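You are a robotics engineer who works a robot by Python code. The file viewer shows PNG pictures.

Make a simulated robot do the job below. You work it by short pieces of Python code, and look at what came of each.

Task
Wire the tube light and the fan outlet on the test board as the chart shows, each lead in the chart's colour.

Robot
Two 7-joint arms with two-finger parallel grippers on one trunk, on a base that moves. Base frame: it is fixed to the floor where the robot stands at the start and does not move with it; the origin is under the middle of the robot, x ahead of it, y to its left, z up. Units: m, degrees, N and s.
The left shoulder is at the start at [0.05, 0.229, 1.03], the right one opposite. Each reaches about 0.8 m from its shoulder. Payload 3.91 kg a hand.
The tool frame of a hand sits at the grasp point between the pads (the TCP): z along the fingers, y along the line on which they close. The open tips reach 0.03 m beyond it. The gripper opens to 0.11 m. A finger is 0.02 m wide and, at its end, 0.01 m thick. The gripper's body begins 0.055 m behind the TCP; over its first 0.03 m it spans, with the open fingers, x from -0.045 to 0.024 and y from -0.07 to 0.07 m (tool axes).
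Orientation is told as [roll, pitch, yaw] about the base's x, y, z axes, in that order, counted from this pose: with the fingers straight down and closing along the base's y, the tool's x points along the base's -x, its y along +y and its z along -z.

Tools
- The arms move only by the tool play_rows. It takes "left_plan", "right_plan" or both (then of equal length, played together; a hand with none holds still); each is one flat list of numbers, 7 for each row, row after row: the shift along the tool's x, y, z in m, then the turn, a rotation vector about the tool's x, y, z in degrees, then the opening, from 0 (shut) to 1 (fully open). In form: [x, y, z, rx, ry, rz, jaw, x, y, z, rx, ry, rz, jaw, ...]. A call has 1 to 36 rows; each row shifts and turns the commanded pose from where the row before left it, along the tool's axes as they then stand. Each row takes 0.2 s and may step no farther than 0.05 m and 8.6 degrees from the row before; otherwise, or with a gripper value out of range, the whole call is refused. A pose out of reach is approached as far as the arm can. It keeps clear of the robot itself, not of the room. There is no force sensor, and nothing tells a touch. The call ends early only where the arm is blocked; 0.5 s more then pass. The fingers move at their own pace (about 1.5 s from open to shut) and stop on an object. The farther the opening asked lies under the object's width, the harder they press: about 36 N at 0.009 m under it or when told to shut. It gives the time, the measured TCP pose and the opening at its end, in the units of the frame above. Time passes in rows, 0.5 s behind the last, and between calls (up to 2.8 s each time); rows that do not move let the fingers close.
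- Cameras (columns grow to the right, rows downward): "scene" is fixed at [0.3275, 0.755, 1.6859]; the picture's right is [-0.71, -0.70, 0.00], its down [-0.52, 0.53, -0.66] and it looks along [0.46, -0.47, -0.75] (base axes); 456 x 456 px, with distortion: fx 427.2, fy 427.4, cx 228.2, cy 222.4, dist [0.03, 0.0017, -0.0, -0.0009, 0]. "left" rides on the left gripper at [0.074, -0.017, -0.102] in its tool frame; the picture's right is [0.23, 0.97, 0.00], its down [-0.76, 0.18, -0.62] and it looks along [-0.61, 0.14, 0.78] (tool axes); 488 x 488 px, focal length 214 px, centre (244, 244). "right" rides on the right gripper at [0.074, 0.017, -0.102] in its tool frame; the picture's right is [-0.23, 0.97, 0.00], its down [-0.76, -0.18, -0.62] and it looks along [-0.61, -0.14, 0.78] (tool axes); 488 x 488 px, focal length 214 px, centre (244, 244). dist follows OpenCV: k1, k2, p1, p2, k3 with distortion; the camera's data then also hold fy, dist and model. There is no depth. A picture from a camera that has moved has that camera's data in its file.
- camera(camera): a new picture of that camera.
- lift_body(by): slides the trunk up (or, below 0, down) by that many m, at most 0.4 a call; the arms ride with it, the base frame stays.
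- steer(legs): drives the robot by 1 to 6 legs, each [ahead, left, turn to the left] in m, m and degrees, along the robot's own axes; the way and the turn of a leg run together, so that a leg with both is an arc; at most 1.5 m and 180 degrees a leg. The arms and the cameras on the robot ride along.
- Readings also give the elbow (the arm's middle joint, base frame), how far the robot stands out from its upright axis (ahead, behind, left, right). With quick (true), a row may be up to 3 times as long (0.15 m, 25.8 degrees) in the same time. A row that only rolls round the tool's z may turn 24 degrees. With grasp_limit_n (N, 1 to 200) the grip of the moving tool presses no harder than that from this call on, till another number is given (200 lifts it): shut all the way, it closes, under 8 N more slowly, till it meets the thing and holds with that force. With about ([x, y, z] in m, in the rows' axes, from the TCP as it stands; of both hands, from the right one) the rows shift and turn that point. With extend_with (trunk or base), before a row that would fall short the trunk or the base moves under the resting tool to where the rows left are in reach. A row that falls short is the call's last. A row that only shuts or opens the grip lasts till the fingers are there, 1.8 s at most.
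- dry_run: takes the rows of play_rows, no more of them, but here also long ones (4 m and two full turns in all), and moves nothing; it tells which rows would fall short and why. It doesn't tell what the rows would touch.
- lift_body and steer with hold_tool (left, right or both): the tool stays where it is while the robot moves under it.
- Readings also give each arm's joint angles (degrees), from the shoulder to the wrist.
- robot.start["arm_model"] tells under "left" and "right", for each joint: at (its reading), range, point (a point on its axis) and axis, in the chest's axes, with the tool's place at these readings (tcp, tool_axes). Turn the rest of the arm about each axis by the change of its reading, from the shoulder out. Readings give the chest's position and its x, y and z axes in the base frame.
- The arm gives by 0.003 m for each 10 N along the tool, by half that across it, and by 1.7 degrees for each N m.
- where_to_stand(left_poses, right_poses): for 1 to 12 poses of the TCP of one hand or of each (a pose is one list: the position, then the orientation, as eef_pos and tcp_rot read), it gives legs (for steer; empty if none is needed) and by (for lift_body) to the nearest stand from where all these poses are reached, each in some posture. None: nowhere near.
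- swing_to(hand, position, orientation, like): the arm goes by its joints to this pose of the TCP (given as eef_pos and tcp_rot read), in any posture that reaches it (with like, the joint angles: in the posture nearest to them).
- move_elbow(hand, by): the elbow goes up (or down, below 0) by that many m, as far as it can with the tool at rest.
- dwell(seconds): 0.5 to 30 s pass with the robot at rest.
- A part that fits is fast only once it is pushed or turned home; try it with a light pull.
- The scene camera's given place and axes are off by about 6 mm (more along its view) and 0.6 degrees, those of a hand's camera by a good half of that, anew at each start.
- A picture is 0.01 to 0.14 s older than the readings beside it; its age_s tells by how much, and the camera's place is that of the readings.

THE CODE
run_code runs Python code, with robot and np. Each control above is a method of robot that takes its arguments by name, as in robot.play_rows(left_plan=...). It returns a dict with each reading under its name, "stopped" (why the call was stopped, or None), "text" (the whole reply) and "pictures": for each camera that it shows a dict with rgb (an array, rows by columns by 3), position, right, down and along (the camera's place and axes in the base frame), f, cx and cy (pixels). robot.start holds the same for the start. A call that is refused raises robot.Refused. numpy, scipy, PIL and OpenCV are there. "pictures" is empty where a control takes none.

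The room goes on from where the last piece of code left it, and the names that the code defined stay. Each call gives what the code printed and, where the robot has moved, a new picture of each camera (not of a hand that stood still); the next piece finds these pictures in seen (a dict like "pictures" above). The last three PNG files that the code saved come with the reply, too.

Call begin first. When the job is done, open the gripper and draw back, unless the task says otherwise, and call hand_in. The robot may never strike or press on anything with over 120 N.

Request:
begin()

```text
The code runs in /workdir/runs/start0.
time: 0.0
left_eef_pos: [0.4162, 0.4259, 1.1425]
left_tcp_rot: [0.0, 0.0, 0.0]
left_finger_gap: 0.1098
left_joint angles: [-18.1, 132.8, 32.2, 72.9, 127.8, -107.0, 7.9]
left_elbow: [0.131, 0.4479, 1.2309]
right_eef_pos: [0.4153, 0.0161, 1.1059]
right_tcp_rot: [0.0, 0.0, 0.0]
right_finger_gap: 0.1101
right_joint angles: [114.2, 5.5, -72.0, 72.8, -71.0, 115.2, -104.5]
right_elbow: [0.3324, -0.2384, 1.1643]
trunk travel left (down, up): [-0.25, 0.253]
robot x, y, heading: [0.0022, 0.0016, 0.3]
stands out: [0.462, 0.295, 0.52, 0.307]
chest position: [-0.0009, -0.0002, 1.0291]
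chest axes: [[1.0, 0.0, 0.0], [0.0, 1.0, 0.0], [0.0, 0.0, 1.0]]
at 0 s; pictures: scene, right, left
```

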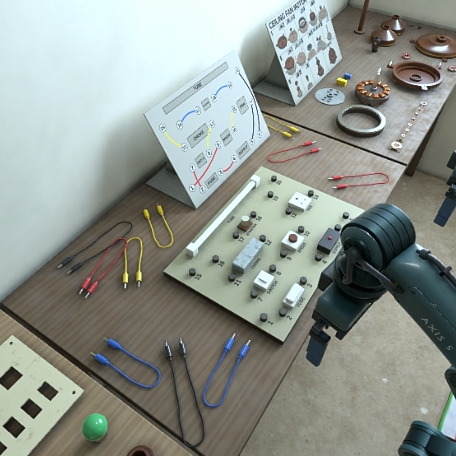

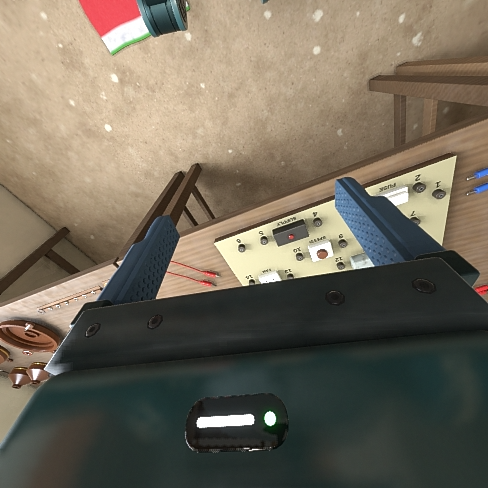

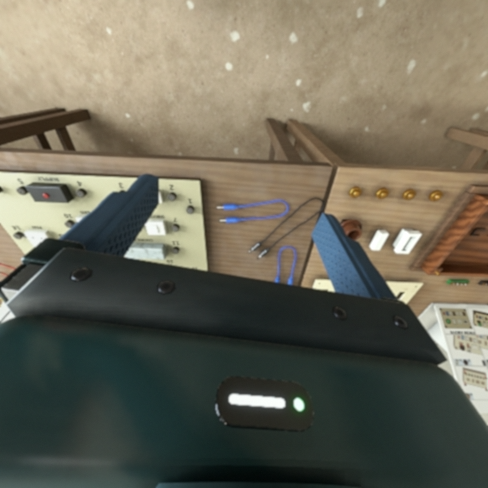

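```python
import numpy as np, cv2
from PIL import Image
print(robot.start.keys())
print(robot.start['arm_model'])
for k,v in robot.start['pictures'].items():
    print(k,{a:(b if a!='rgb' else b.shape) for a,b in v.items()})
def save(img,name,s=2,crop=None):
    if crop is not None:
        x0,y0,x1,y1=crop; img=img[y0:y1,x0:x1]
    Image.fromarray(cv2.resize(np.ascontiguousarray(img),None,fx=s,fy=s,interpolation=cv2.INTER_CUBIC)).save(name)
sc=robot.start['pictures']['scene']['rgb']
save(sc,'a.png',2.5)
save(sc,'b.png',7,(135,40,275,215))
print([m for m in dir(robot) if not m.startswith('_')])
```

```text
dict_keys(['stopped', 'text', 'time', 'left_eef_pos', 'left_tcp_rot', 'left_finger_gap', 'left_joint angles', 'left_elbow', 'right_eef_pos', 'right_tcp_rot', 'right_finger_gap', 'right_joint angles', 'right_elbow', 'trunk travel left (down, up)', 'robot x, y, heading', 'stands out', 'chest position', 'chest axes', 'pictures', 'arm_model'])
{'left': {'at': [-18.08, 132.82, 32.15, 72.92, 127.78, -107.04, 7.86], 'range': [[-66.0, 170.0], [-23.0, 147.0], [-147.0, 147.0], [2.0, 144.0], [-164.0, 164.0], [-115.0, 115.0], [-172.0, 172.0]], 'point': [[0.05, 0.1646, 0.0], [0.05, 0.229, 0.0], [0.0696, 0.2972, 0.0601], [0.1339, 0.4491, 0.2025], [0.2234, 0.4528, 0.2423], [0.4166, 0.4262, 0.3022], [0.4166, 0.4262, 0.2472]], 'axis': [[0.0, -1.0, 0.0], [0.9506, 0.0, -0.3103], [-0.2109, -0.7335, -0.6461], [0.3132, 0.5754, -0.7555], [-0.9471, 0.1304, -0.2933], [-0.1364, -0.9907, -0.0001], [-0.0003, -0.0001, 1.0]], 'slides': [False, False, False, False, False, False, False], 'tcp': [0.4167, 0.4262, 0.1122], 'tool_axes': [[-1.0, -0.0004, -0.0003], [-0.0004, 1.0, 0.0001], [0.0003, 0.0001, -1.0]]}, 'right': {'at': [114.17, 5.46, -71.99, 72.81, -70.96, 115.16, -104.48], 'range': [[-66.0, 170.0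], [-23.0, 147.0], [-147.0, 147.0], [2.0, 144.0], [-164.0, 164.0], [-115.0, 115.0], [-172.0, 172.0]], 'point': [[0.05, -0.1646, 0.0], [0.05, -0.229, 0.0], [0.1345, -0.2378, 0.0379], [0.3307, -0.2396, 0.1327], [0.37, -0.1628, 0.1795], [0.4162, 0.0159, 0.2662], [0.4162, 0.0159, 0.2112]], 'axis': [[0.0, -1.0, 0.0], [0.4095, 0.0, -0.9123], [0.9082, -0.0951, 0.4076], [-0.4162, -0.3078, 0.8556], [0.2263, 0.8763, 0.4253], [-0.9682, 0.25, 0.0001], [-0.0001, 0.0001, -1.0]], 'slides': [False, False, False, False, False, False, False], 'tcp': [0.4162, 0.0159, 0.0762], 'tool_axes': [[-1.0, 0.0, 0.0001], [0.0, 1.0, 0.0001], [-0.0001, 0.0001, -1.0]]}}
scene {'position': array([0.3275, 0.755 , 1.6859]), 'right': array([-0.7149, -0.6993,  0.    ]), 'down': array([-0.5232,  0.5348, -0.6635]), 'along': array([ 0.464 , -0.4743, -0.7481]), 'f': 427.2, 'cx': 228.2, 'cy': 222.4, 'fy': 427.4, 'dist': array([ 0.03  ,  0.0017, -0.    , -0.0009,  0.    ]), 'model': 'radial', 'age_s': 0.034, 'rgb': (456, 456, 3)}
right {'position': array([0.3435, 0.0323, 1.2074]), 'right': array([ 2.262e-01,  9.740e-01, -8.000e-04]), 'down': array([ 0.7621, -0.1765,  0.6229]), 'along': array([ 0.6066, -0.1415, -0.7823]), 'f': 214.1, 'cx': 244.0, 'cy': 244.0, 'age_s': 0.049, 'rgb': (488, 488, 3)}
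left {'position': array([0.3437, 0.4091, 1.2438]), 'right': array([-2.289e-01,  9.735e-01,  1.000e-04]), 'down': array([0.7615, 0.179 , 0.623 ]), 'along': array([ 0.6065,  0.1427, -0.7823]), 'f': 214.1, 'cx': 244.0, 'cy': 244.0, 'age_s': 0.038, 'rgb': (488, 488, 3)}
['Refused', 'start']
at 0 s; pictures: a.png, b.png
```

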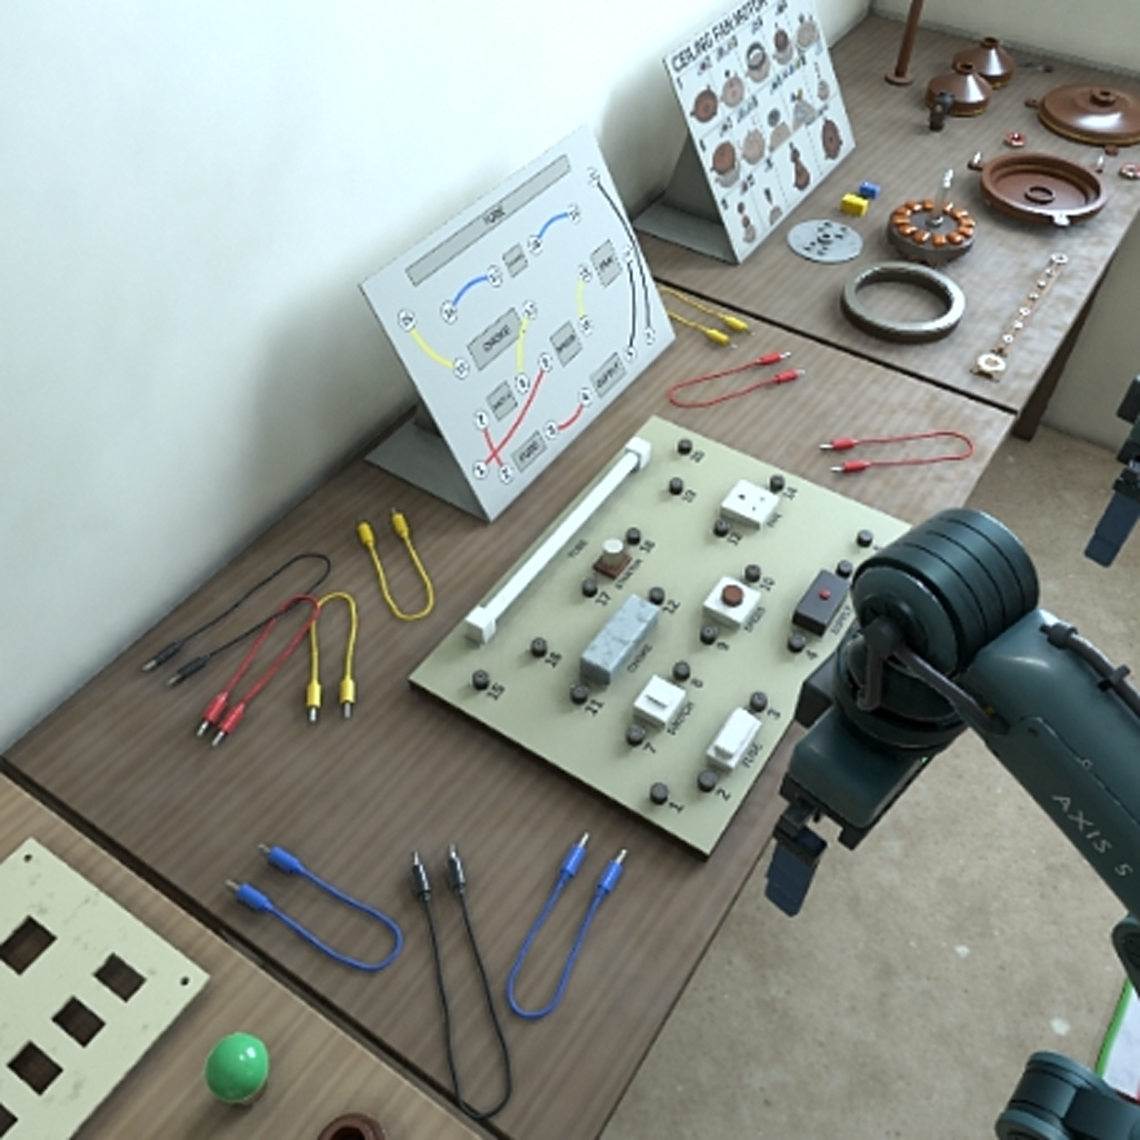

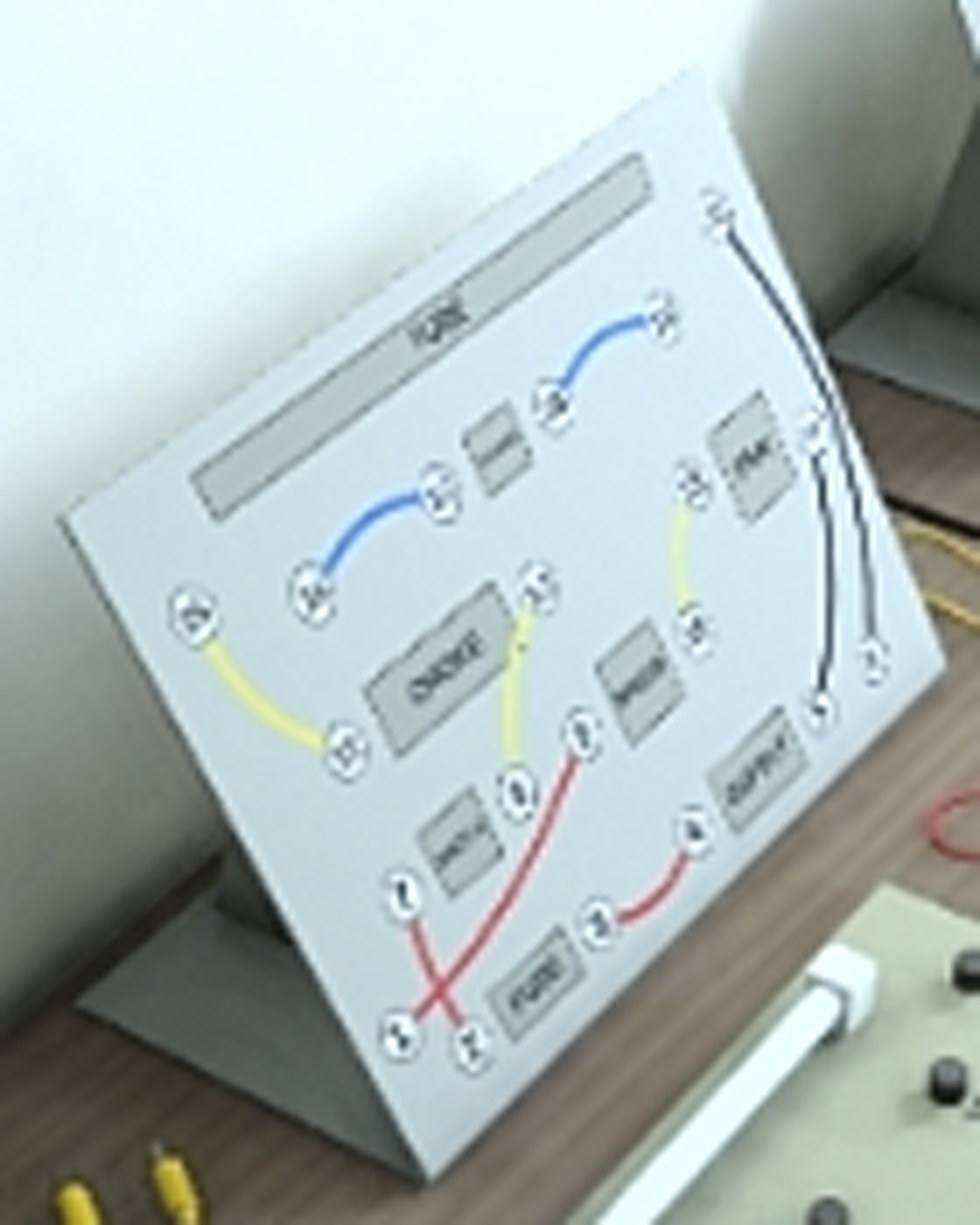

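```python
lib = r'''
import numpy as np, cv2
from PIL import Image
from scipy.spatial.transform import Rotation as Rot
R0=np.diag([-1.,1,-1])
def R_of(rpy): return Rot.from_euler('xyz',rpy,degrees=True).as_matrix()@R0
def rpy_of(R): return Rot.from_matrix(R@R0).as_euler('xyz',degrees=True)
def unit(v):
    v=np.array(v,float); return v/np.linalg.norm(v)
def camR(p):
    M=np.array([p['right'],p['down'],p['along']],float)
    U,_,Vt=np.linalg.svd(M); return U@Vt
def ray(p,uv):
    K=np.array([[p['f'],0,p['cx']],[0,p.get('fy',p['f']),p['cy']],[0,0,1.]])
    if 'dist' in p:
        x,y=cv2.undistortPoints(np.array([[uv]],float),K,np.array(p['dist'],float))[0,0]
    else: x,y=(uv[0]-p['cx'])/p['f'],(uv[1]-p['cy'])/p['f']
    return np.array(p['position'],float),unit(camR(p).T@np.array([x,y,1]))
def proj(p,X):
    X=np.array(X,float); c=(X-np.array(p['position']))@camR(p).T
    x=c[...,0]/c[...,2]; y=c[...,1]/c[...,2]
    if 'dist' in p:
        k1,k2,p1,p2,k3=p['dist']; r2=x*x+y*y; f=1+k1*r2+k2*r2*r2
        x,y=x*f+2*p1*x*y+p2*(r2+2*x*x), y*f+p1*(r2+2*y*y)+2*p2*x*y
    return np.stack([p['f']*x+p['cx'],p.get('fy',p['f'])*y+p['cy']],-1)
def onz(p,uv,z):
    o,d=ray(p,uv); return o+d*(z-o[2])/d[2]
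def tri(obs):
    A=np.zeros((3,3));b=np.zeros(3); rs=[ray(p,uv) for p,uv in obs]
    for o,d in rs:
        M=np.eye(3)-np.outer(d,d);A+=M;b+=M@o
    X=np.linalg.solve(A,b)
    return X,[round(float(np.linalg.norm(np.cross(X-o,d))),4) for o,d in rs]
def save(img,name,s=2,crop=None):
    if crop is not None:
        x0,y0,x1,y1=crop; img=img[y0:y1,x0:x1]
    Image.fromarray(cv2.resize(np.ascontiguousarray(img),None,fx=s,fy=s,interpolation=cv2.INTER_CUBIC)).save(name)
def ortho(p,z,xr,yr,res=0.001,grid=0.05):
    # top view: up = +x, left = +y
    xs=np.arange(xr[1],xr[0],-res); ys=np.arange(yr[1],yr[0],-res)
    Y,X=np.meshgrid(ys,xs); P=np.stack([X,Y,np.full_like(X,z)],-1)
    uv=proj(p,P).astype(np.float32)
    behind=((P-np.array(p['position']))@camR(p)[2])<=0.01
    uv[behind]=-10
    im=cv2.remap(np.ascontiguousarray(p['rgb']),uv[...,0],uv[...,1],cv2.INTER_CUBIC)
    if grid:
        ov=im.copy()
        for x in np.arange(np.ceil(xr[0]/grid)*grid,xr[1],grid):
            r=int(round((xr[1]-x)/res)); cv2.line(ov,(0,r),(im.shape[1],r),(0,255,255),1)
            cv2.putText(im,'%.3f'%x,(2,r-2),0,0.4,(255,0,255),1); cv2.putText(ov,'%.3f'%x,(2,r-2),0,0.4,(255,0,255),1)
        for y in np.arange(np.ceil(yr[0]/grid)*grid,yr[1],grid):
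            c=int(round((yr[1]-y)/res)); cv2.line(ov,(c,0),(c,im.shape[0]),(0,255,255),1)
            cv2.putText(im,'%.3f'%y,(c+2,12),0,0.4,(255,0,255),1); cv2.putText(ov,'%.3f'%y,(c+2,12),0,0.4,(255,0,255),1)
        im=cv2.addWeighted(im,0.75,ov,0.25,0)
    return im
'''
open('lib.py','w').write(lib); exec(lib)
np.set_printoptions(precision=4,suppress=True,linewidth=150)
P0=robot.start['pictures']
print('s1',tri([(P0['scene'],(659/2.5,790/2.5)),(P0['left'],(191,209)),(P0['right'],(439,193))]))
print('corner',tri([(P0['scene'],(708/2.5,853/2.5)),(P0['left'],(201,180)),(P0['right'],(457,155))]))
print('blue',tri([(P0['scene'],(612/2.5,877/2.5)),(P0['left'],(231,207))]))
```

```text
s1 (array([0.6029, 0.3528, 0.8251]), [0.0049, 0.0056, 0.0025])
corner (array([0.5349, 0.3659, 0.8185]), [0.0045, 0.0056, 0.002])
blue (array([0.5892, 0.4353, 0.7977]), [0.0005, 0.0005])
at 0 s; pictures: none, as the robot has not moved
```

```python
Image.fromarray(ortho(P0['scene'],0.80,(0.45,1.25),(-0.5,0.8),0.001,0.1)).save('a.png')
save(P0['left']['rgb'],'b.png',2.2)
```

```text
at 0 s; pictures: a.png, b.png
```

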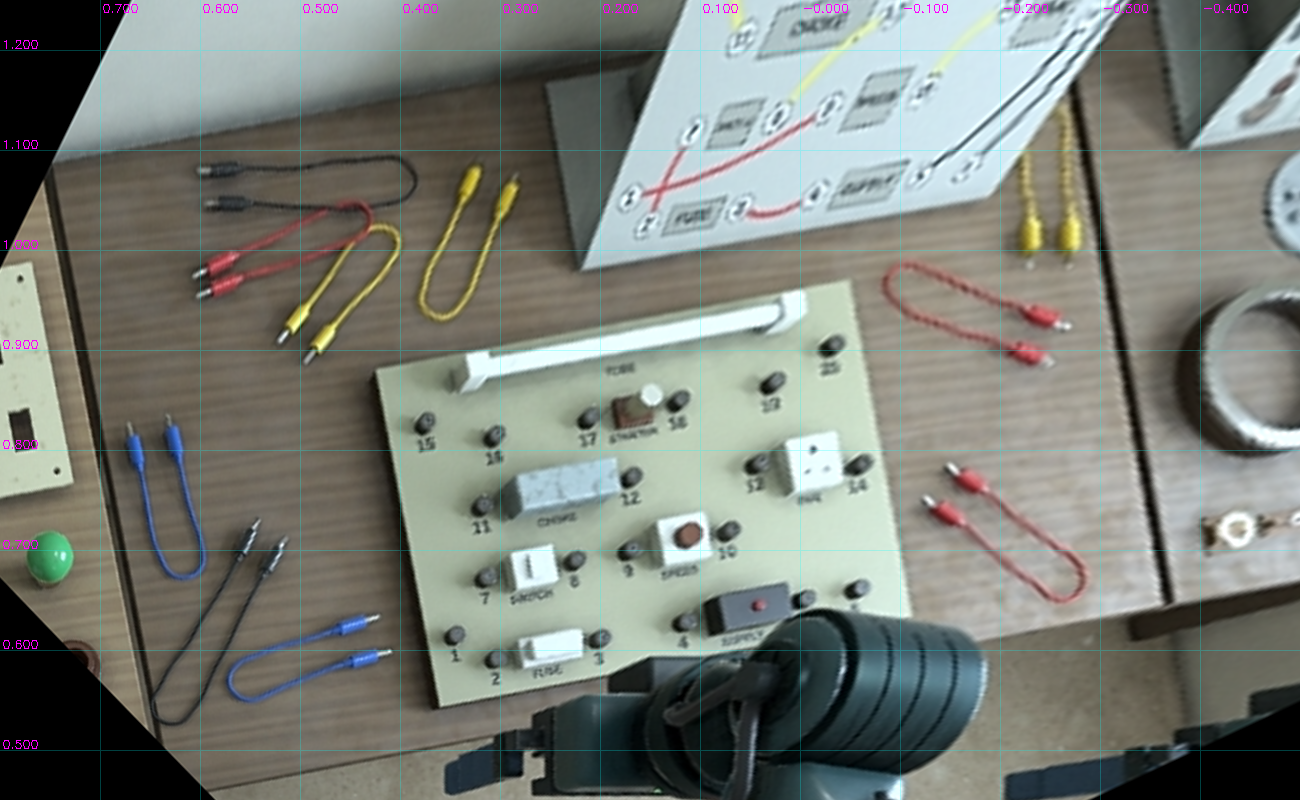

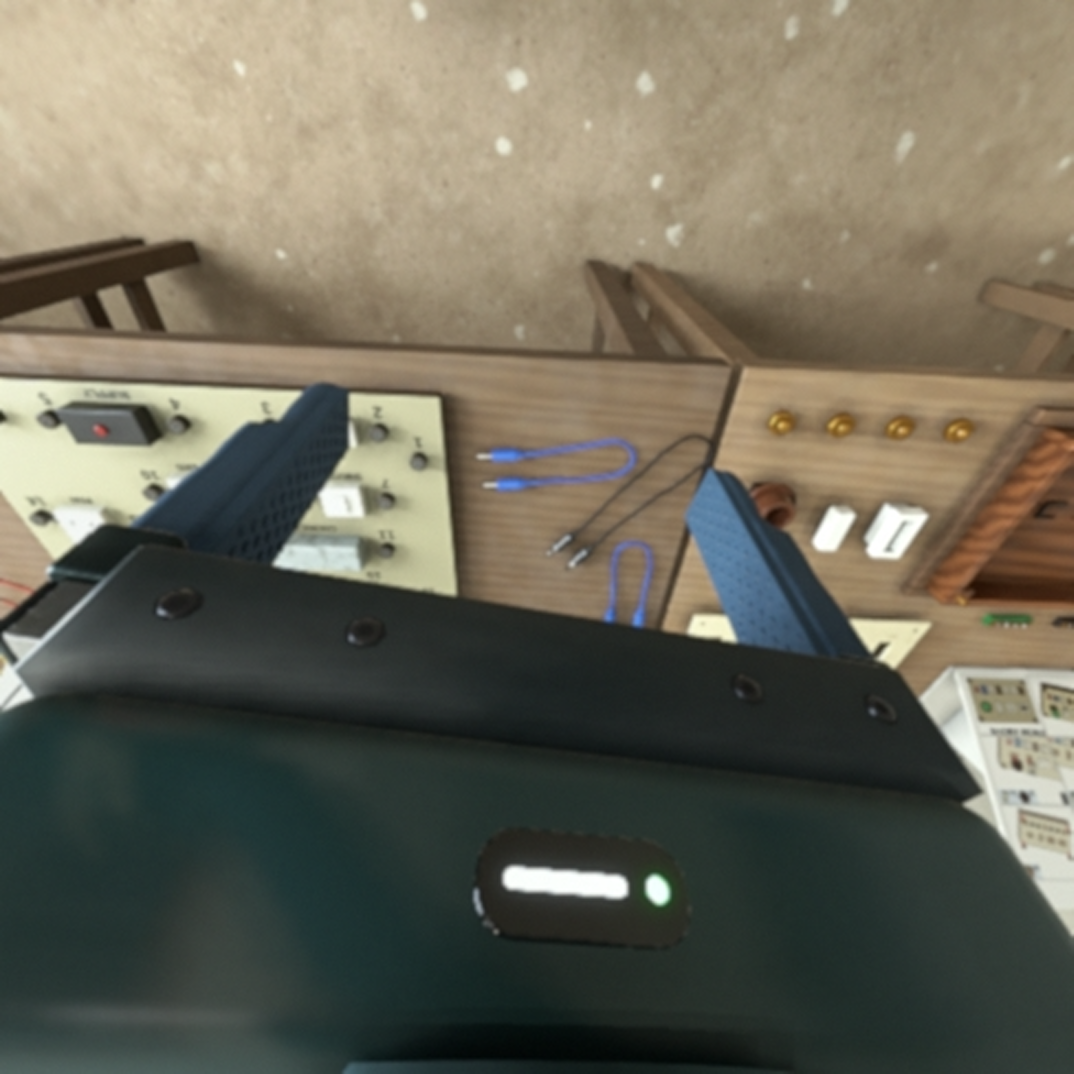

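```python
import time
lib2 = r'''
S=dict(robot.start) if 'S' not in globals() else S
def upd(r):
    for k,v in r.items():
        if k not in('pictures',): S[k]=v
    if r.get('stopped'): print('STOPPED:',r['stopped'])
    return r
def pose(h): return np.array(S[h+'_eef_pos'],float),R_of(S[h+'_tcp_rot'])
JAW={'left':1.0,'right':1.0} if 'JAW' not in globals() else JAW
def nsteps(a,b,step,ang):
    return int(max(1,np.ceil(np.linalg.norm(b[0]-a[0])/step),np.ceil(np.degrees(Rot.from_matrix(a[1].T@b[1]).magnitude())/ang)))
def interp(a,b,n,smooth=False):
    rv=Rot.from_matrix(a[1].T@b[1]).as_rotvec()
    ts=np.arange(1,n+1)/n
    if smooth: ts=0.5*ts+0.5*(1-np.cos(np.pi*ts))/2
    return [(a[0]+(b[0]-a[0])*t,a[1]@Rot.from_rotvec(rv*t).as_matrix()) for t in ts]
def to_rows(a,ps,jaw):
    rows=[]
    for b in ps:
        rows.append(list(a[1].T@(b[0]-a[0]))+list(Rot.from_matrix(a[1].T@b[1]).as_rotvec(degrees=True))+[jaw]); a=b
    return rows
def flat(rows): return [float(x) for r in rows for x in r]
def play(rows,**kw):
    n=len(next(iter(rows.values())))
    for i in range(0,n,36):
        r=upd(robot.play_rows(**{h+'_plan':flat(v[i:i+36]) for h,v in rows.items()},**kw))
        if r.get('stopped'): break
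    return r
def PR(t):
    return (np.array(t[0],float), np.array(t[1],float) if np.ndim(t[1])==2 else R_of(t[1]))
def go(step=0.03,ang=6,jaw=None,smooth=True,kw={},**T):
    T={h:PR(t) for h,t in T.items()}
    n=max(nsteps(pose(h),t,step,ang) for h,t in T.items())
    if jaw is not None:
        for h in T: JAW[h]=jaw
    rows={h:to_rows(pose(h),interp(pose(h),t,n,smooth),JAW[h]) for h,t in T.items()}
    r=play(rows,**kw)
    for h,t in T.items():
        p,R=pose(h); e=np.linalg.norm(p-t[0]); a=np.degrees(Rot.from_matrix(R.T@t[1]).magnitude())
        if e>0.003 or a>1.5: print('  off',h,p-t[0],round(a,1))
    return r
def grip(h,gap,**kw):
    JAW[h]=float(np.clip(gap/0.11,0,1))
    return upd(robot.play_rows(**{h+'_plan':[0,0,0,0,0,0,JAW[h]]},**kw))
def cam(c):
    r=robot.camera(camera=c); upd(r); p=r['pictures'][c]
    if c!='scene': p['tool']=pose(c)
    return p
def st():
    for h in('left','right'): print(h,np.array(S[h+'_eef_pos']),S[h+'_tcp_rot'],S[h+'_finger_gap'],S[h+'_joint angles'],'elb',S[h+'_elbow'])
    print('base',S['robot x, y, heading'],'chest',S['chest position'],'out',S['stands out'],'t',S['time'])
AM=robot.start['arm_model']
def fk(h,q,full=False):
    m=AM[h]; R=np.eye(3); t=np.zeros(3); pts=[];axs=[]
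    for i in range(7):
        a=unit(m['axis'][i]); p=np.array(m['point'][i])
        pts.append(R@p+t); axs.append(R@a)
        Ri=cv2.Rodrigues(a*np.radians(q[i]-m['at'][i]))[0]
        t=t+R@(p-Ri@p); R=R@Ri
    P=R@np.array(m['tcp'])+t; RR=R@np.array(m['tool_axes']).T
    return (P,RR,np.array(pts),np.array(axs)) if full else (P,RR)
def chest(): return np.array(S['chest position'],float),np.array(S['chest axes'],float).T
def ik1(h,p,R,q0,it=60):
    rg=np.array(AM[h]['range']); q=np.array(q0,float); mid=rg.mean(1); half=(rg[:,1]-rg[:,0])/2
    for k in range(it):
        P,RR,pts,axs=fk(h,q,True)
        e=np.r_[p-P,0.3*cv2.Rodrigues(R@RR.T)[0].ravel()]
        J=np.r_[np.cross(axs,P-pts).T,0.3*axs.T]
        Ji=J.T@np.linalg.inv(J@J.T+1e-4*np.eye(6))
        dq=Ji@e
        if k<it-8: dq+=(np.eye(7)-Ji@J)@(-0.15*((q-mid)/half)**5)
        dq*=min(1,0.4/(np.abs(dq).max()+1e-9))
        q=np.clip(q+np.degrees(dq),rg[:,0]+1,rg[:,1]-1)
    return q,np.linalg.norm(e)
def ik(h,p,R,ch=None,n=12,seed=0):
    c,C=chest() if ch is None else ch
    if np.ndim(R)==1: R=R_of(R)
    pl=C.T@(np.array(p)-c); Rl=C.T@R; rg=np.array(AM[h]['range']); rs=np.random.RandomState(seed); out=[]
    for i in range(n):
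        q0=np.array(S[h+'_joint angles']) if i==0 else rg[:,0]+(rg[:,1]-rg[:,0])*(0.15+0.7*rs.rand(7))
        q,e=ik1(h,pl,Rl,q0)
        if e<0.002 and not any(np.abs(q-o[1]).max()<12 for o in out):
            out.append((round(float(min((q-rg[:,0]).min(),(rg[:,1]-q).min())),0),q.round(0),(C@fk(h,q,True)[2][3]+c).round(3)))
    return sorted(out,key=lambda o:-o[0])
'''
open('lib2.py','w').write(lib2); exec(lib2)
print(fk('left',S['left_joint angles']))
print(robot.start['text'])
r=go(left=([0.38,0.42,1.14],[0,25,0]))
st()
```

```text
(array([0.4169, 0.4261, 0.1123]), array([[-1.    , -0.0008,  0.0014],
       [-0.0008,  1.    , -0.001 ],
       [-0.0014, -0.001 , -1.    ]]))
time: 0.0
left_eef_pos: [0.4162, 0.4259, 1.1425]
left_tcp_rot: [0.0, 0.0, 0.0]
left_finger_gap: 0.1098
left_joint angles: [-18.1, 132.8, 32.2, 72.9, 127.8, -107.0, 7.9]
left_elbow: [0.131, 0.4479, 1.2309]
right_eef_pos: [0.4153, 0.0161, 1.1059]
right_tcp_rot: [0.0, 0.0, 0.0]
right_finger_gap: 0.1101
right_joint angles: [114.2, 5.5, -72.0, 72.8, -71.0, 115.2, -104.5]
right_elbow: [0.3324, -0.2384, 1.1643]
trunk travel left (down, up): [-0.25, 0.253]
robot x, y, heading: [0.0022, 0.0016, 0.3]
stands out: [0.462, 0.295, 0.52, 0.307]
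chest position: [-0.0009, -0.0002, 1.0291]
chest axes: [[1.0, 0.0, 0.0], [0.0, 1.0, 0.0], [0.0, 0.0, 1.0]]
  off left [ 0.0069  0.0015 -0.0014] 5.8
left [0.3869 0.4215 1.1386] [0.1, 19.2, 0.0] 0.1098 [-19.3, 146.5, 12.6, 67.7, 143.3, -115.3, -2.6] elb [0.1559, 0.3962, 1.2691]
right [0.4153 0.0162 1.1059] [0.0, 0.0, 0.0] 0.1101 [114.2, 5.4, -72.0, 72.8, -71.0, 115.2, -104.5] elb [0.3313, -0.2383, 1.1614]
base [0.0022, 0.0016, 0.3] chest [-0.0009, -0.0002, 1.0289] out [0.495, 0.295, 0.491, 0.307] t 1.4
at 1 s; pictures: scene, left
```

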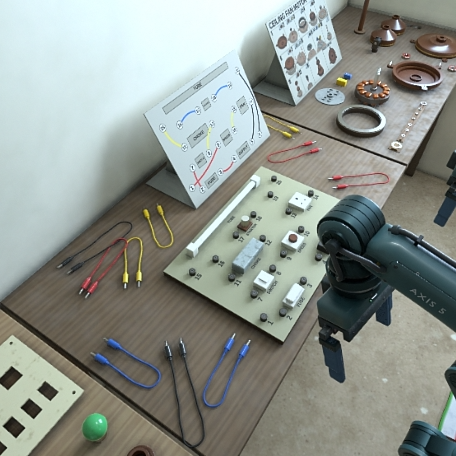

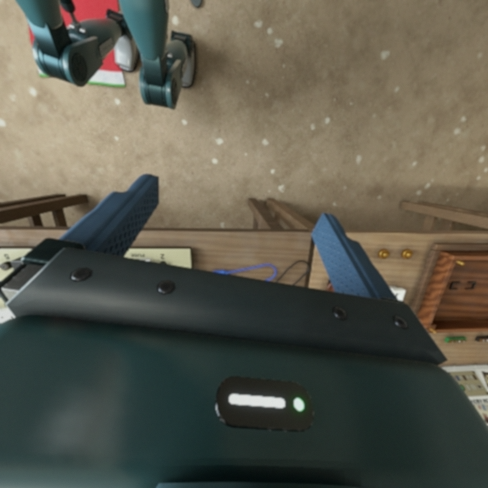

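```python
r=upd(robot.lift_body(by=0.15)); st()
for rpy in ([0,0,0],[0,-35,0],[0,-35,-45],[0,-35,-90],[0,30,0],[0,60,180],[0,0,180]):
    print(rpy, ik('left',[0.5,0.2,1.0],rpy)[:3])
```

```text
left [0.3873 0.4207 1.2888] [0.1, 19.3, 0.1] 0.1098 [-19.2, 146.8, 12.2, 67.3, 143.5, -115.5, -3.0] elb [0.1545, 0.3948, 1.4168]
right [0.417  0.0151 1.2552] [0.0, 0.0, 0.0] 0.1101 [114.3, 5.4, -71.8, 72.5, -71.0, 115.4, -104.5] elb [0.3308, -0.2378, 1.3112]
base [0.0022, 0.0016, 0.3] chest [0.0005, 0.0003, 1.178] out [0.495, 0.295, 0.492, 0.307] t 3.8
[0, 0, 0] [(29.0, array([  98.,   41., -100.,   93.,   96.,  -86.,   51.]), array([0.295, 0.419, 1.211])), (26.0, array([  94.,   42.,  -93.,   93.,  -87.,   89., -129.]), array([0.295, 0.42 , 1.193])), (1.0, array([-61., 146.,  50.,  93., 114., -68.,  46.]), array([0.29 , 0.39 , 1.294]))]
[0, -35, 0] [(25.0, array([  93.,   53.,  -98.,  119., -125.,   72., -107.]), array([0.252, 0.465, 1.185])), (23.0, array([ 55.,  46., -53., 119.,  43., -92.,  56.]), array([0.242, 0.443, 1.059])), (7.0, array([-54., 140.,  41., 119.,  62., -49.,  89.]), array([0.257, 0.42 , 1.311]))]
[0, -35, -45] [(32.0, array([ 47.,  51., -39., 112.,  70., -77.,  -0.]), array([0.211, 0.462, 1.049])), (15.0, array([-51., 132.,  35., 112., 105., -25.,   3.]), array([0.227, 0.454, 1.3  ])), (15.0, array([  33.,   28.,  -11.,  112.,   53., -100.,  -13.]), array([0.217, 0.369, 0.957]))]
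[0, -35, -90] [(49.0, array([ 91.,  54., -96.,  91., -59.,  66., 119.]), array([0.247, 0.47 , 1.18 ])), (31.0, array([ 62.,  49., -53.,  91., 101., -84., -55.]), array([0.245, 0.454, 1.088])), (8.0, array([-56., 139.,  33.,  91., -20.,  49.,  94.]), array([0.261, 0.423, 1.298]))]
[0, 30, 0] [(7.0, array([  95.,   26., -103.,   61.,  -64.,  108., -145.]), array([0.336, 0.349, 1.2  ])), (7.0, array([  95.,   26., -103.,   61.,  116., -108.,   35.]), array([0.336, 0.349, 1.198]))]
[0, 60, 180] [(15.0, array([  59.,   56.,  -73.,  129.,   13.,  -74., -103.]), array([0.216, 0.476, 1.085])), (15.0, array([  37.,   48.,  -48.,  129.,   10.,  -78., -119.]), array([0.192, 0.451, 1.013])), (3.0, array([ 11., -20.,   4., 129., -10., -78., 164.]), array([0.124, 0.124, 0.895]))]
[0, 0, 180] [(27.0, array([  96.,   41.,  -96.,   93.,   94.,  -88., -129.]), array([0.295, 0.42 , 1.2  ])), (25.0, array([ 93.,  42., -92.,  93., -88.,  90.,  51.]), array([0.295, 0.42 , 1.191]))]
at 4 s; pictures: scene, right, left
```

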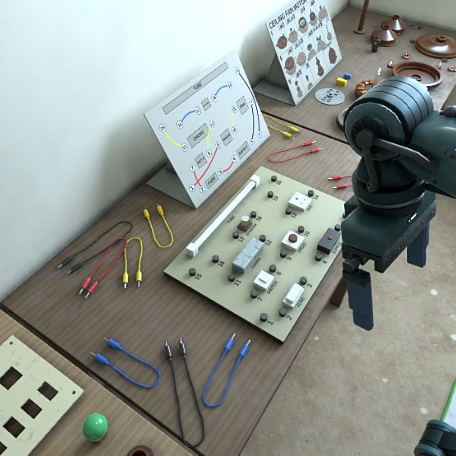

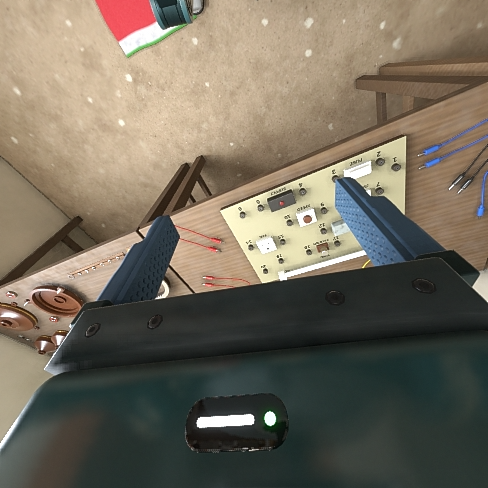

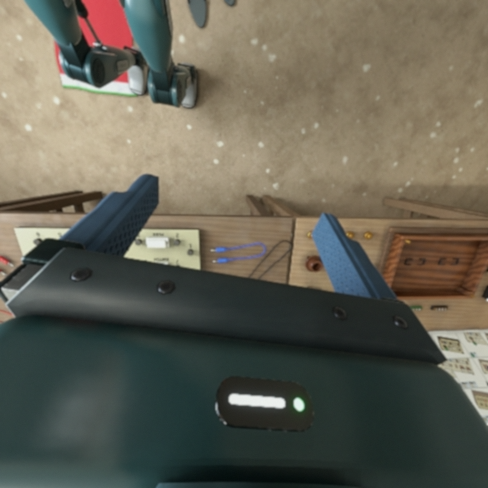

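```python
print(ik('left',[0.45,0.2,1.05],[0,-30,-35],n=20))
print(ik('right',[0.45,-0.2,1.05],[0,-30,35],n=20))
print(robot.where_to_stand(left_poses=[[1.08,0.58,0.82,0,-20,10]]))
```

```text
[(21.0, array([ 66.,  60., -54., 123.,  76., -81.,  23.]), array([0.21 , 0.489, 1.12 ])), (19.0, array([-39., 128.,  36., 123.,  96., -39.,  27.]), array([0.189, 0.466, 1.324])), (18.0, array([  90.,   64.,  -82.,  123.,  -99.,   69., -154.]), array([0.202, 0.5  , 1.18 ]))]
[(21.0, array([ 66.,  60., -54., 123.,  76., -81.,  23.]), array([ 0.21 , -0.489,  1.12 ])), (18.0, array([  90.,   64.,  -83.,  123.,  -98.,   69., -154.]), array([ 0.202, -0.5  ,  1.181]))]
{'stopped': None, 'text': 'legs: [[0.3, 0.3, 0.0], [0.0, 0.0, -60.0]]\nby: -0.2', 'legs': [[0.3, 0.3, 0.0], [0.0, 0.0, -60.0]], 'by': -0.2, 'pictures': {}}
at 4 s; pictures: scene
```

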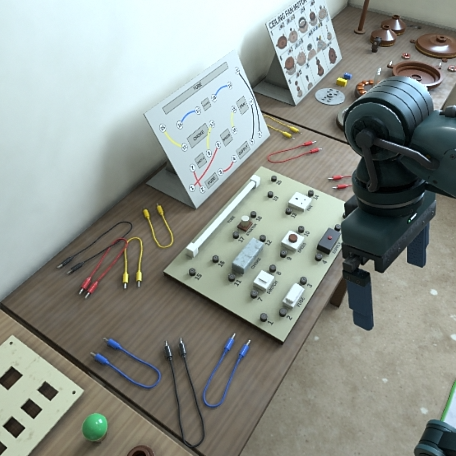

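```python
def swing(h,p,R,like=None):
    rpy=list(map(float,rpy_of(R) if np.ndim(R)==2 else R))
    kw={} if like is None else {'like':[float(x) for x in like]}
    return upd(robot.swing_to(hand=h,position=[float(x) for x in p],orientation=rpy,**kw))
r=swing('right',[0.45,-0.2,1.08],[0,-30,35],[66,60,-54,123,76,-81,23]); st()
r=swing('left',[0.45,0.2,1.08],[0,-30,-35],[66,60,-54,123,76,-81,23]); st()
```

```text
left [0.3884 0.4208 1.2884] [0.1, 19.3, 0.1] 0.1098 [-19.1, 146.7, 12.2, 67.5, 143.5, -115.3, -2.9] elb [0.1551, 0.3944, 1.4159]
right [ 0.4498 -0.1993  1.0796] [0.2, -30.3, 34.7] 0.1101 [69.2, 58.6, -51.8, 122.4, 79.0, -85.1, 23.6] elb [0.2185, -0.4867, 1.1289]
base [0.0022, 0.0016, 0.3] chest [0.0003, 0.0002, 1.1798] out [0.506, 0.295, 0.491, 0.556] t 8.8
left [0.4485 0.1999 1.081 ] [0.4, -30.1, -35.0] 0.1098 [68.0, 58.0, -50.7, 122.5, 78.1, -86.0, 23.6] elb [0.2216, 0.4803, 1.1277]
right [ 0.4494 -0.1995  1.0795] [0.0, -30.2, 34.9] 0.1101 [68.4, 58.6, -51.3, 122.5, 78.6, -85.1, 23.5] elb [0.2158, -0.4854, 1.1285]
base [0.0022, 0.0016, 0.3] chest [-0.0002, 0.0006, 1.181] out [0.506, 0.295, 0.555, 0.556] t 12.4
at 12 s; pictures: scene, right, left
```

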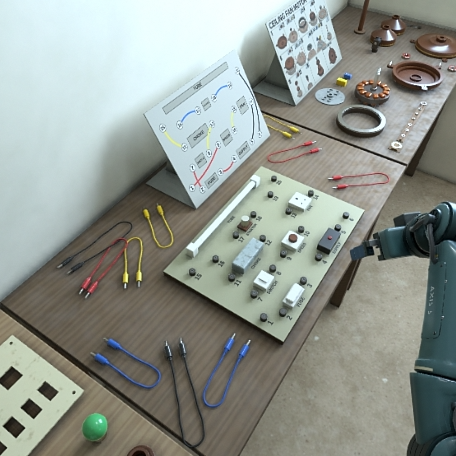

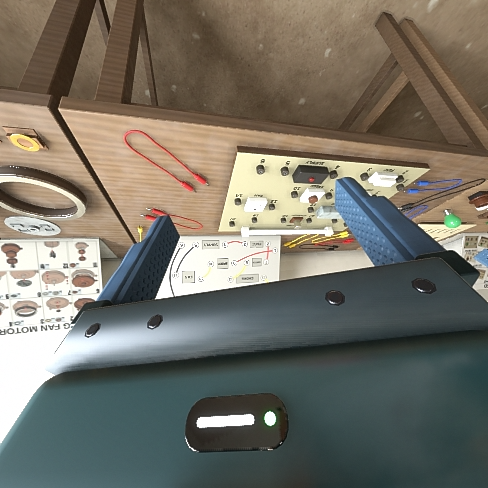

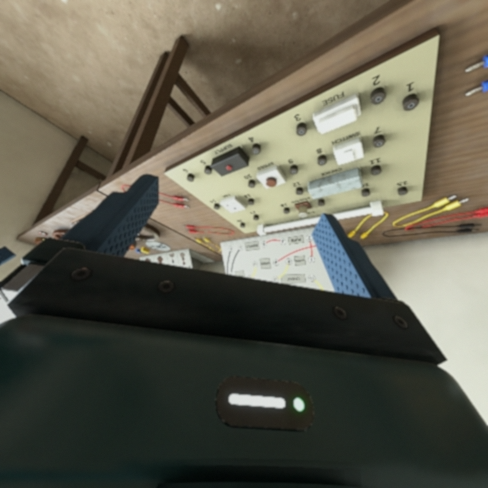

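```python
r=go(left=([0.44,0.12,1.06],[0,-30,0]),right=([0.42,-0.04,1.14],[0,-70,80]))
r=grip('left',0.0)
st()
p=cam('right'); save(p['rgb'][::-1,::-1],'a.png',2.2)
```

```text
left [0.4404 0.1195 1.0592] [-0.3, -29.9, -0.2] 0.0001 [76.3, 37.1, -65.8, 124.7, 59.2, -104.0, 76.2] elb [0.3042, 0.403, 1.1252]
right [ 0.4203 -0.0413  1.1397] [0.8, -69.9, 79.2] 0.1101 [54.5, 44.1, -41.0, 119.8, 99.1, -53.8, -19.6] elb [0.2453, -0.4322, 1.0557]
base [0.0022, 0.0016, 0.3] chest [-0.0001, -0.0001, 1.1781] out [0.49, 0.295, 0.469, 0.507] t 16.4
at 16 s; pictures: scene, right, left, a.png
```

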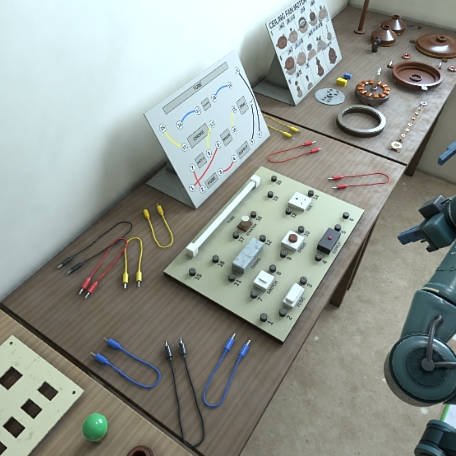

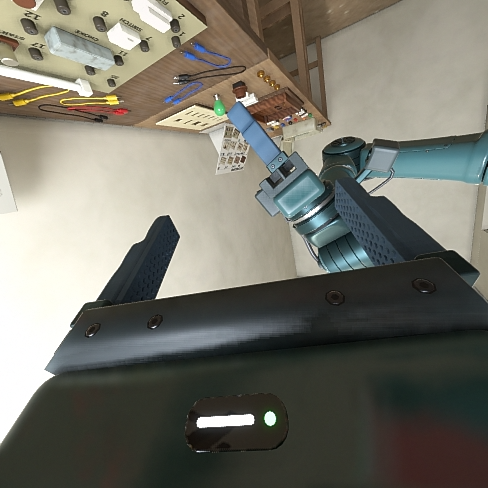

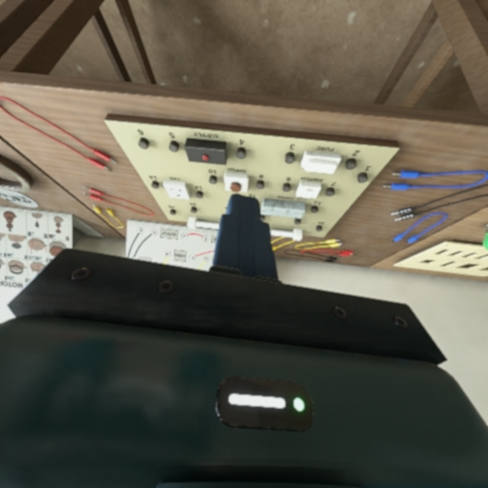

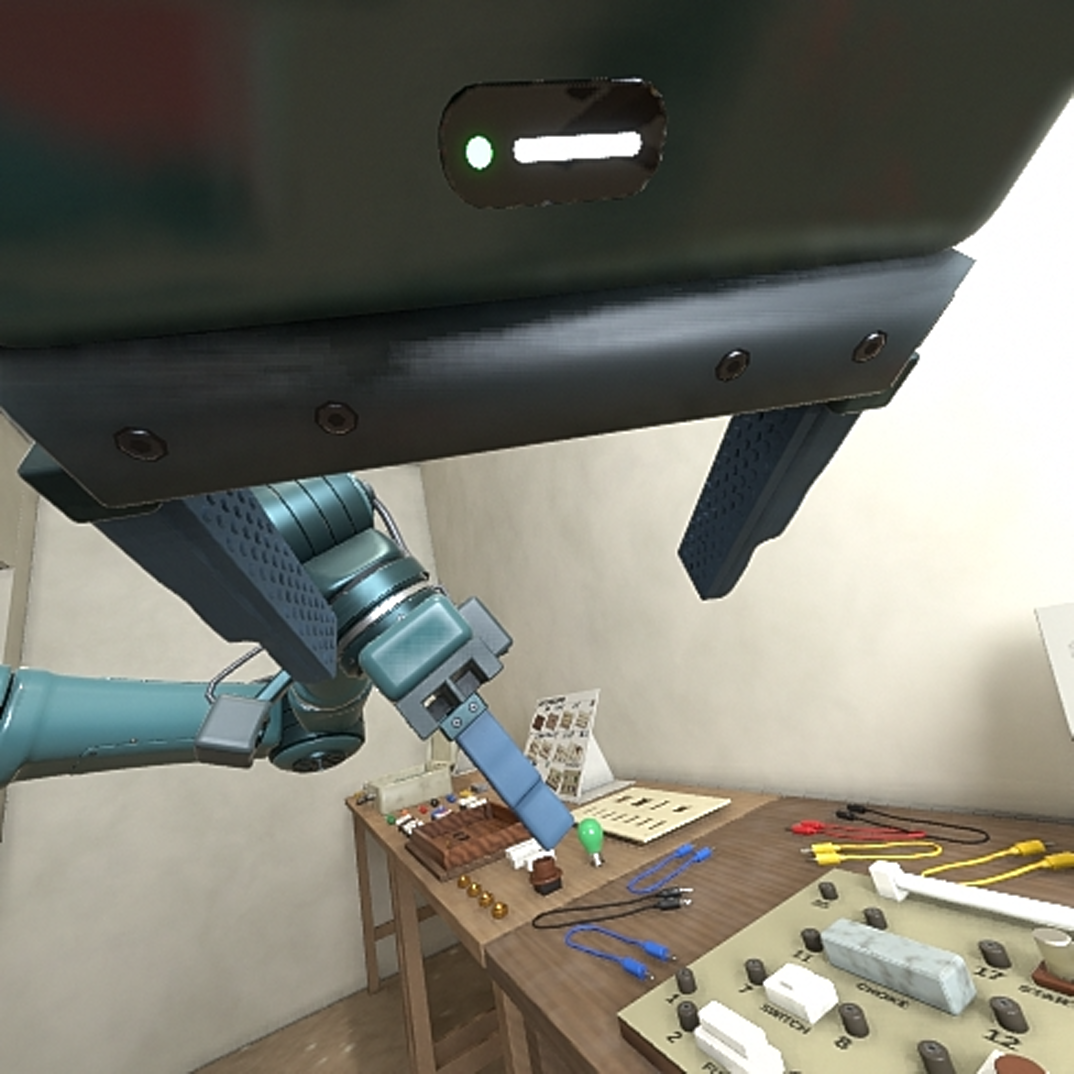

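```python
def planeview(p,O,ex,ey,xr,yr,res=0.00025,grid=0.01):
    xs=np.arange(xr[0],xr[1],res); ys=np.arange(yr[0],yr[1],res)
    X,Y=np.meshgrid(xs,ys); P=np.array(O)+X[...,None]*np.array(ex)+Y[...,None]*np.array(ey)
    uv=proj(p,P).astype(np.float32)
    uv[((P-np.array(p['position']))@camR(p)[2])<=0.01]=-10
    im=cv2.remap(np.ascontiguousarray(p['rgb']),uv[...,0],uv[...,1],cv2.INTER_CUBIC)
    if grid:
        ov=im.copy()
        for x in np.arange(np.ceil(xr[0]/grid)*grid,xr[1],grid):
            c=int(round((x-xr[0])/res)); cv2.line(ov,(c,0),(c,im.shape[0]),(0,255,255),1)
            for I in(im,ov): cv2.putText(I,'%d'%round(x*1000),(c+2,12),0,0.38,(255,0,255),1)
        for y in np.arange(np.ceil(yr[0]/grid)*grid,yr[1],grid):
            c=int(round((y-yr[0])/res)); cv2.line(ov,(0,c),(im.shape[1],c),(0,255,255),1)
            for I in(im,ov): cv2.putText(I,'%d'%round(y*1000),(2,c-2),0,0.38,(255,0,255),1)
        im=cv2.addWeighted(im,0.8,ov,0.2,0)
    return im
P,R=pose('left')
Image.fromarray(planeview(p,P-0.01*R[:,1],R[:,0],R[:,2],(-0.08,0.13),(-0.2,0.05))).save('a.png')
```

```text
at 16 s; pictures: a.png
```

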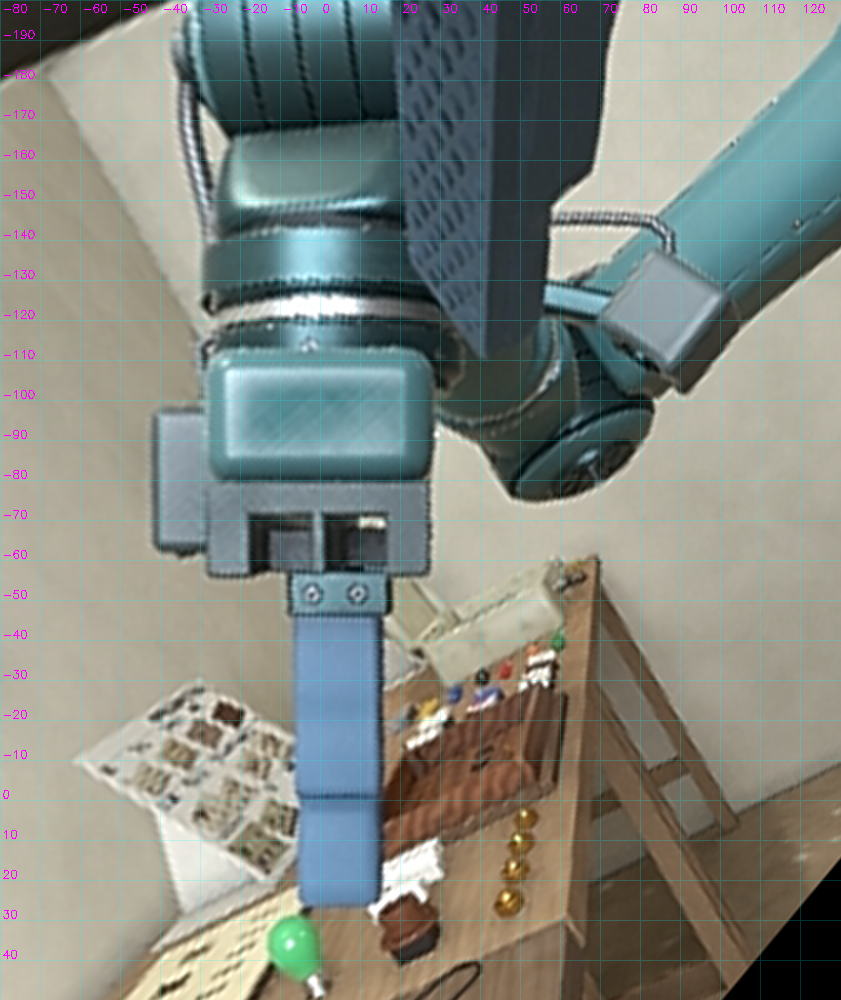

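```python
r=go(left=([0.44,0.25,1.08],[0,-30,-30]),right=([0.42,-0.22,1.12],[0,-30,100]))
st()
print(ik('right',[0.36,-0.22,1.0],[0,-45,150])[:3])
r=go(right=([0.36,-0.22,1.0],[0,-45,145]))
st()
p=cam('right'); save(p['rgb'][::-1,::-1],'a.png',2)
```

```text
left [0.4406 0.2502 1.0799] [-0.3, -30.0, -29.5] 0.0001 [69.1, 69.1, -52.7, 124.0, 82.4, -80.8, 22.6] elb [0.1692, 0.5161, 1.1506]
right [ 0.4218 -0.2195  1.1217] [-0.3, -30.2, 100.2] 0.1101 [70.2, 54.3, -43.5, 103.3, 110.3, -102.7, -47.4] elb [0.2375, -0.4743, 1.1309]
base [0.0022, 0.0016, 0.3] chest [-0.0012, 0.0014, 1.1799] out [0.497, 0.295, 0.583, 0.547] t 18.6
[(20.0, array([  94.,   55., -103.,   97.,  -47.,   95.,   70.]), array([ 0.243, -0.47 ,  1.187])), (15.0, array([ 84.,  55., -89.,  97., -51., 100.,  74.]), array([ 0.24 , -0.472,  1.158])), (13.0, array([  78.,   55.,  -82.,   97.,  126., -102., -104.]), array([ 0.238, -0.471,  1.143]))]
left [0.4406 0.2503 1.0797] [-0.3, -29.9, -29.4] 0.0001 [69.3, 69.0, -52.6, 124.0, 82.4, -81.1, 22.7] elb [0.1728, 0.5137, 1.1472]
right [ 0.3587 -0.2205  0.9993] [0.6, -45.0, 144.7] 0.1101 [61.2, 54.1, -59.5, 99.0, 120.1, -107.5, -94.7] elb [0.226, -0.4695, 1.0907]
base [0.0022, 0.0016, 0.3] chest [-0.0001, -0.0001, 1.1789] out [0.528, 0.295, 0.583, 0.542] t 20.6
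at 21 s; pictures: scene, right, left, a.png
```

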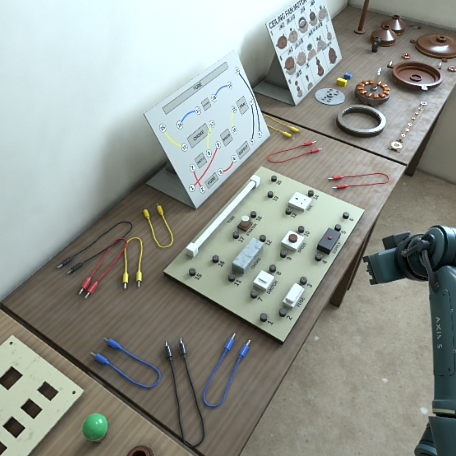

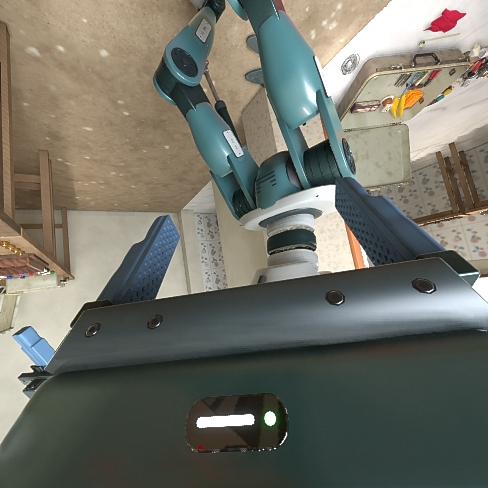

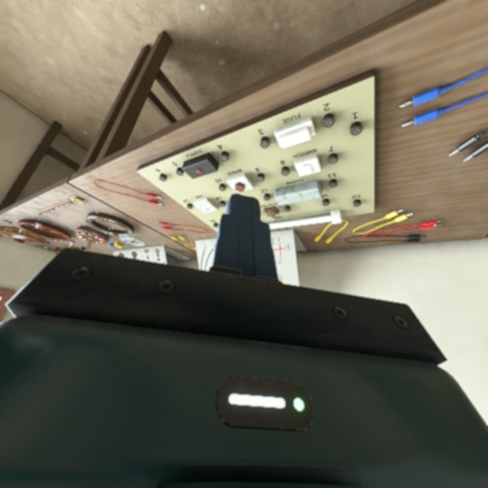

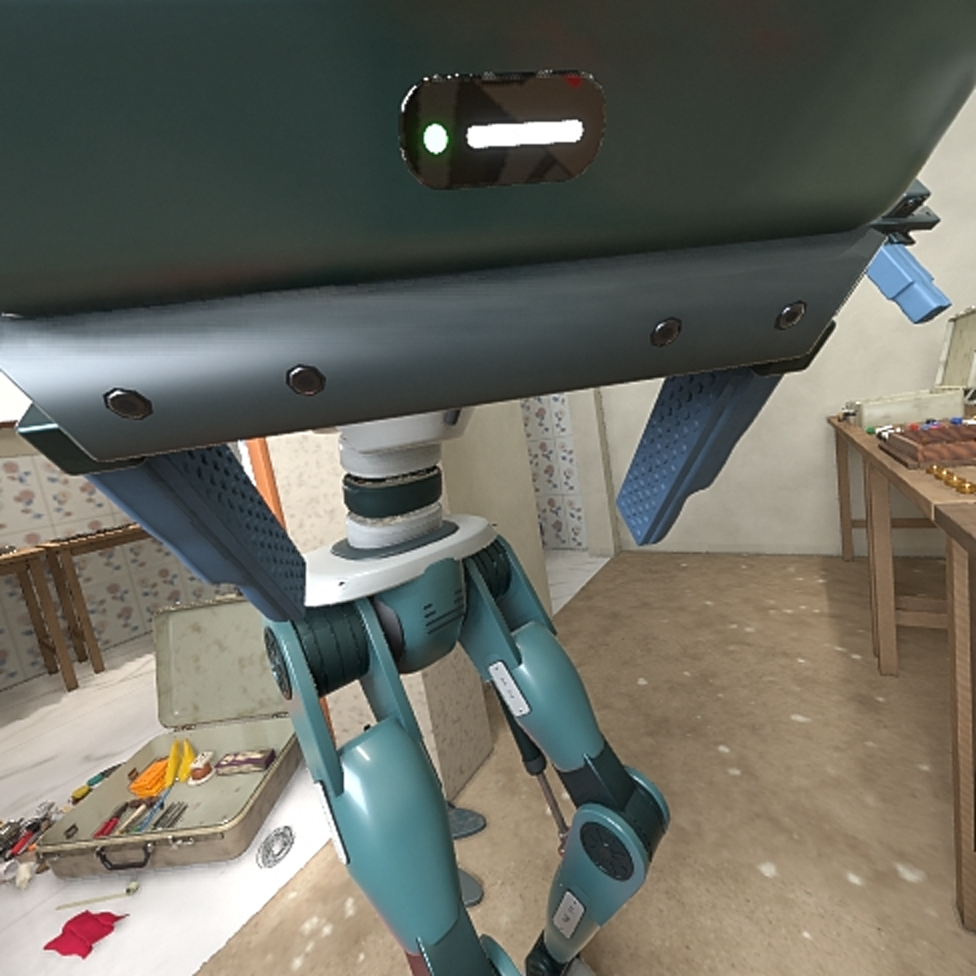

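```python
r=go(right=([0.44,-0.22,1.08],[0,-25,30]),left=([0.44,0.22,1.08],[0,-25,-30]),jaw=1.0)
r=upd(robot.steer(legs=[[0.0,0.01,10.5],[0.27,0.0,0]])); print(r['text'])
```

```text
time: 27.9
left_eef_pos: [0.6581, 0.3573, 1.0801]
left_tcp_rot: [0.1, -25.0, -19.8]
left_finger_gap: 0.1101
left_joint angles: [72.1, 60.8, -55.1, 122.4, 81.0, -88.7, 27.0]
left_elbow: [0.3841, 0.5823, 1.1483]
right_eef_pos: [0.7388, -0.0751, 1.0806]
right_tcp_rot: [0.0, -25.1, 40.5]
right_finger_gap: 0.1101
right_joint angles: [75.2, 61.7, -58.9, 122.6, 81.6, -86.8, 28.1]
right_elbow: [0.5668, -0.3878, 1.1564]
trunk travel left (down, up): [-0.405, 0.098]
robot x, y, heading: [0.2691, 0.0609, 10.5]
stands out: [0.491, 0.295, 0.562, 0.563]
chest position: [0.267, 0.0601, 1.1864]
chest axes: [[0.9828, 0.1847, -0.0002], [-0.1847, 0.9828, 0.0], [0.0002, 0.0, 1.0]]
at 28 s; pictures: scene, right, left
```

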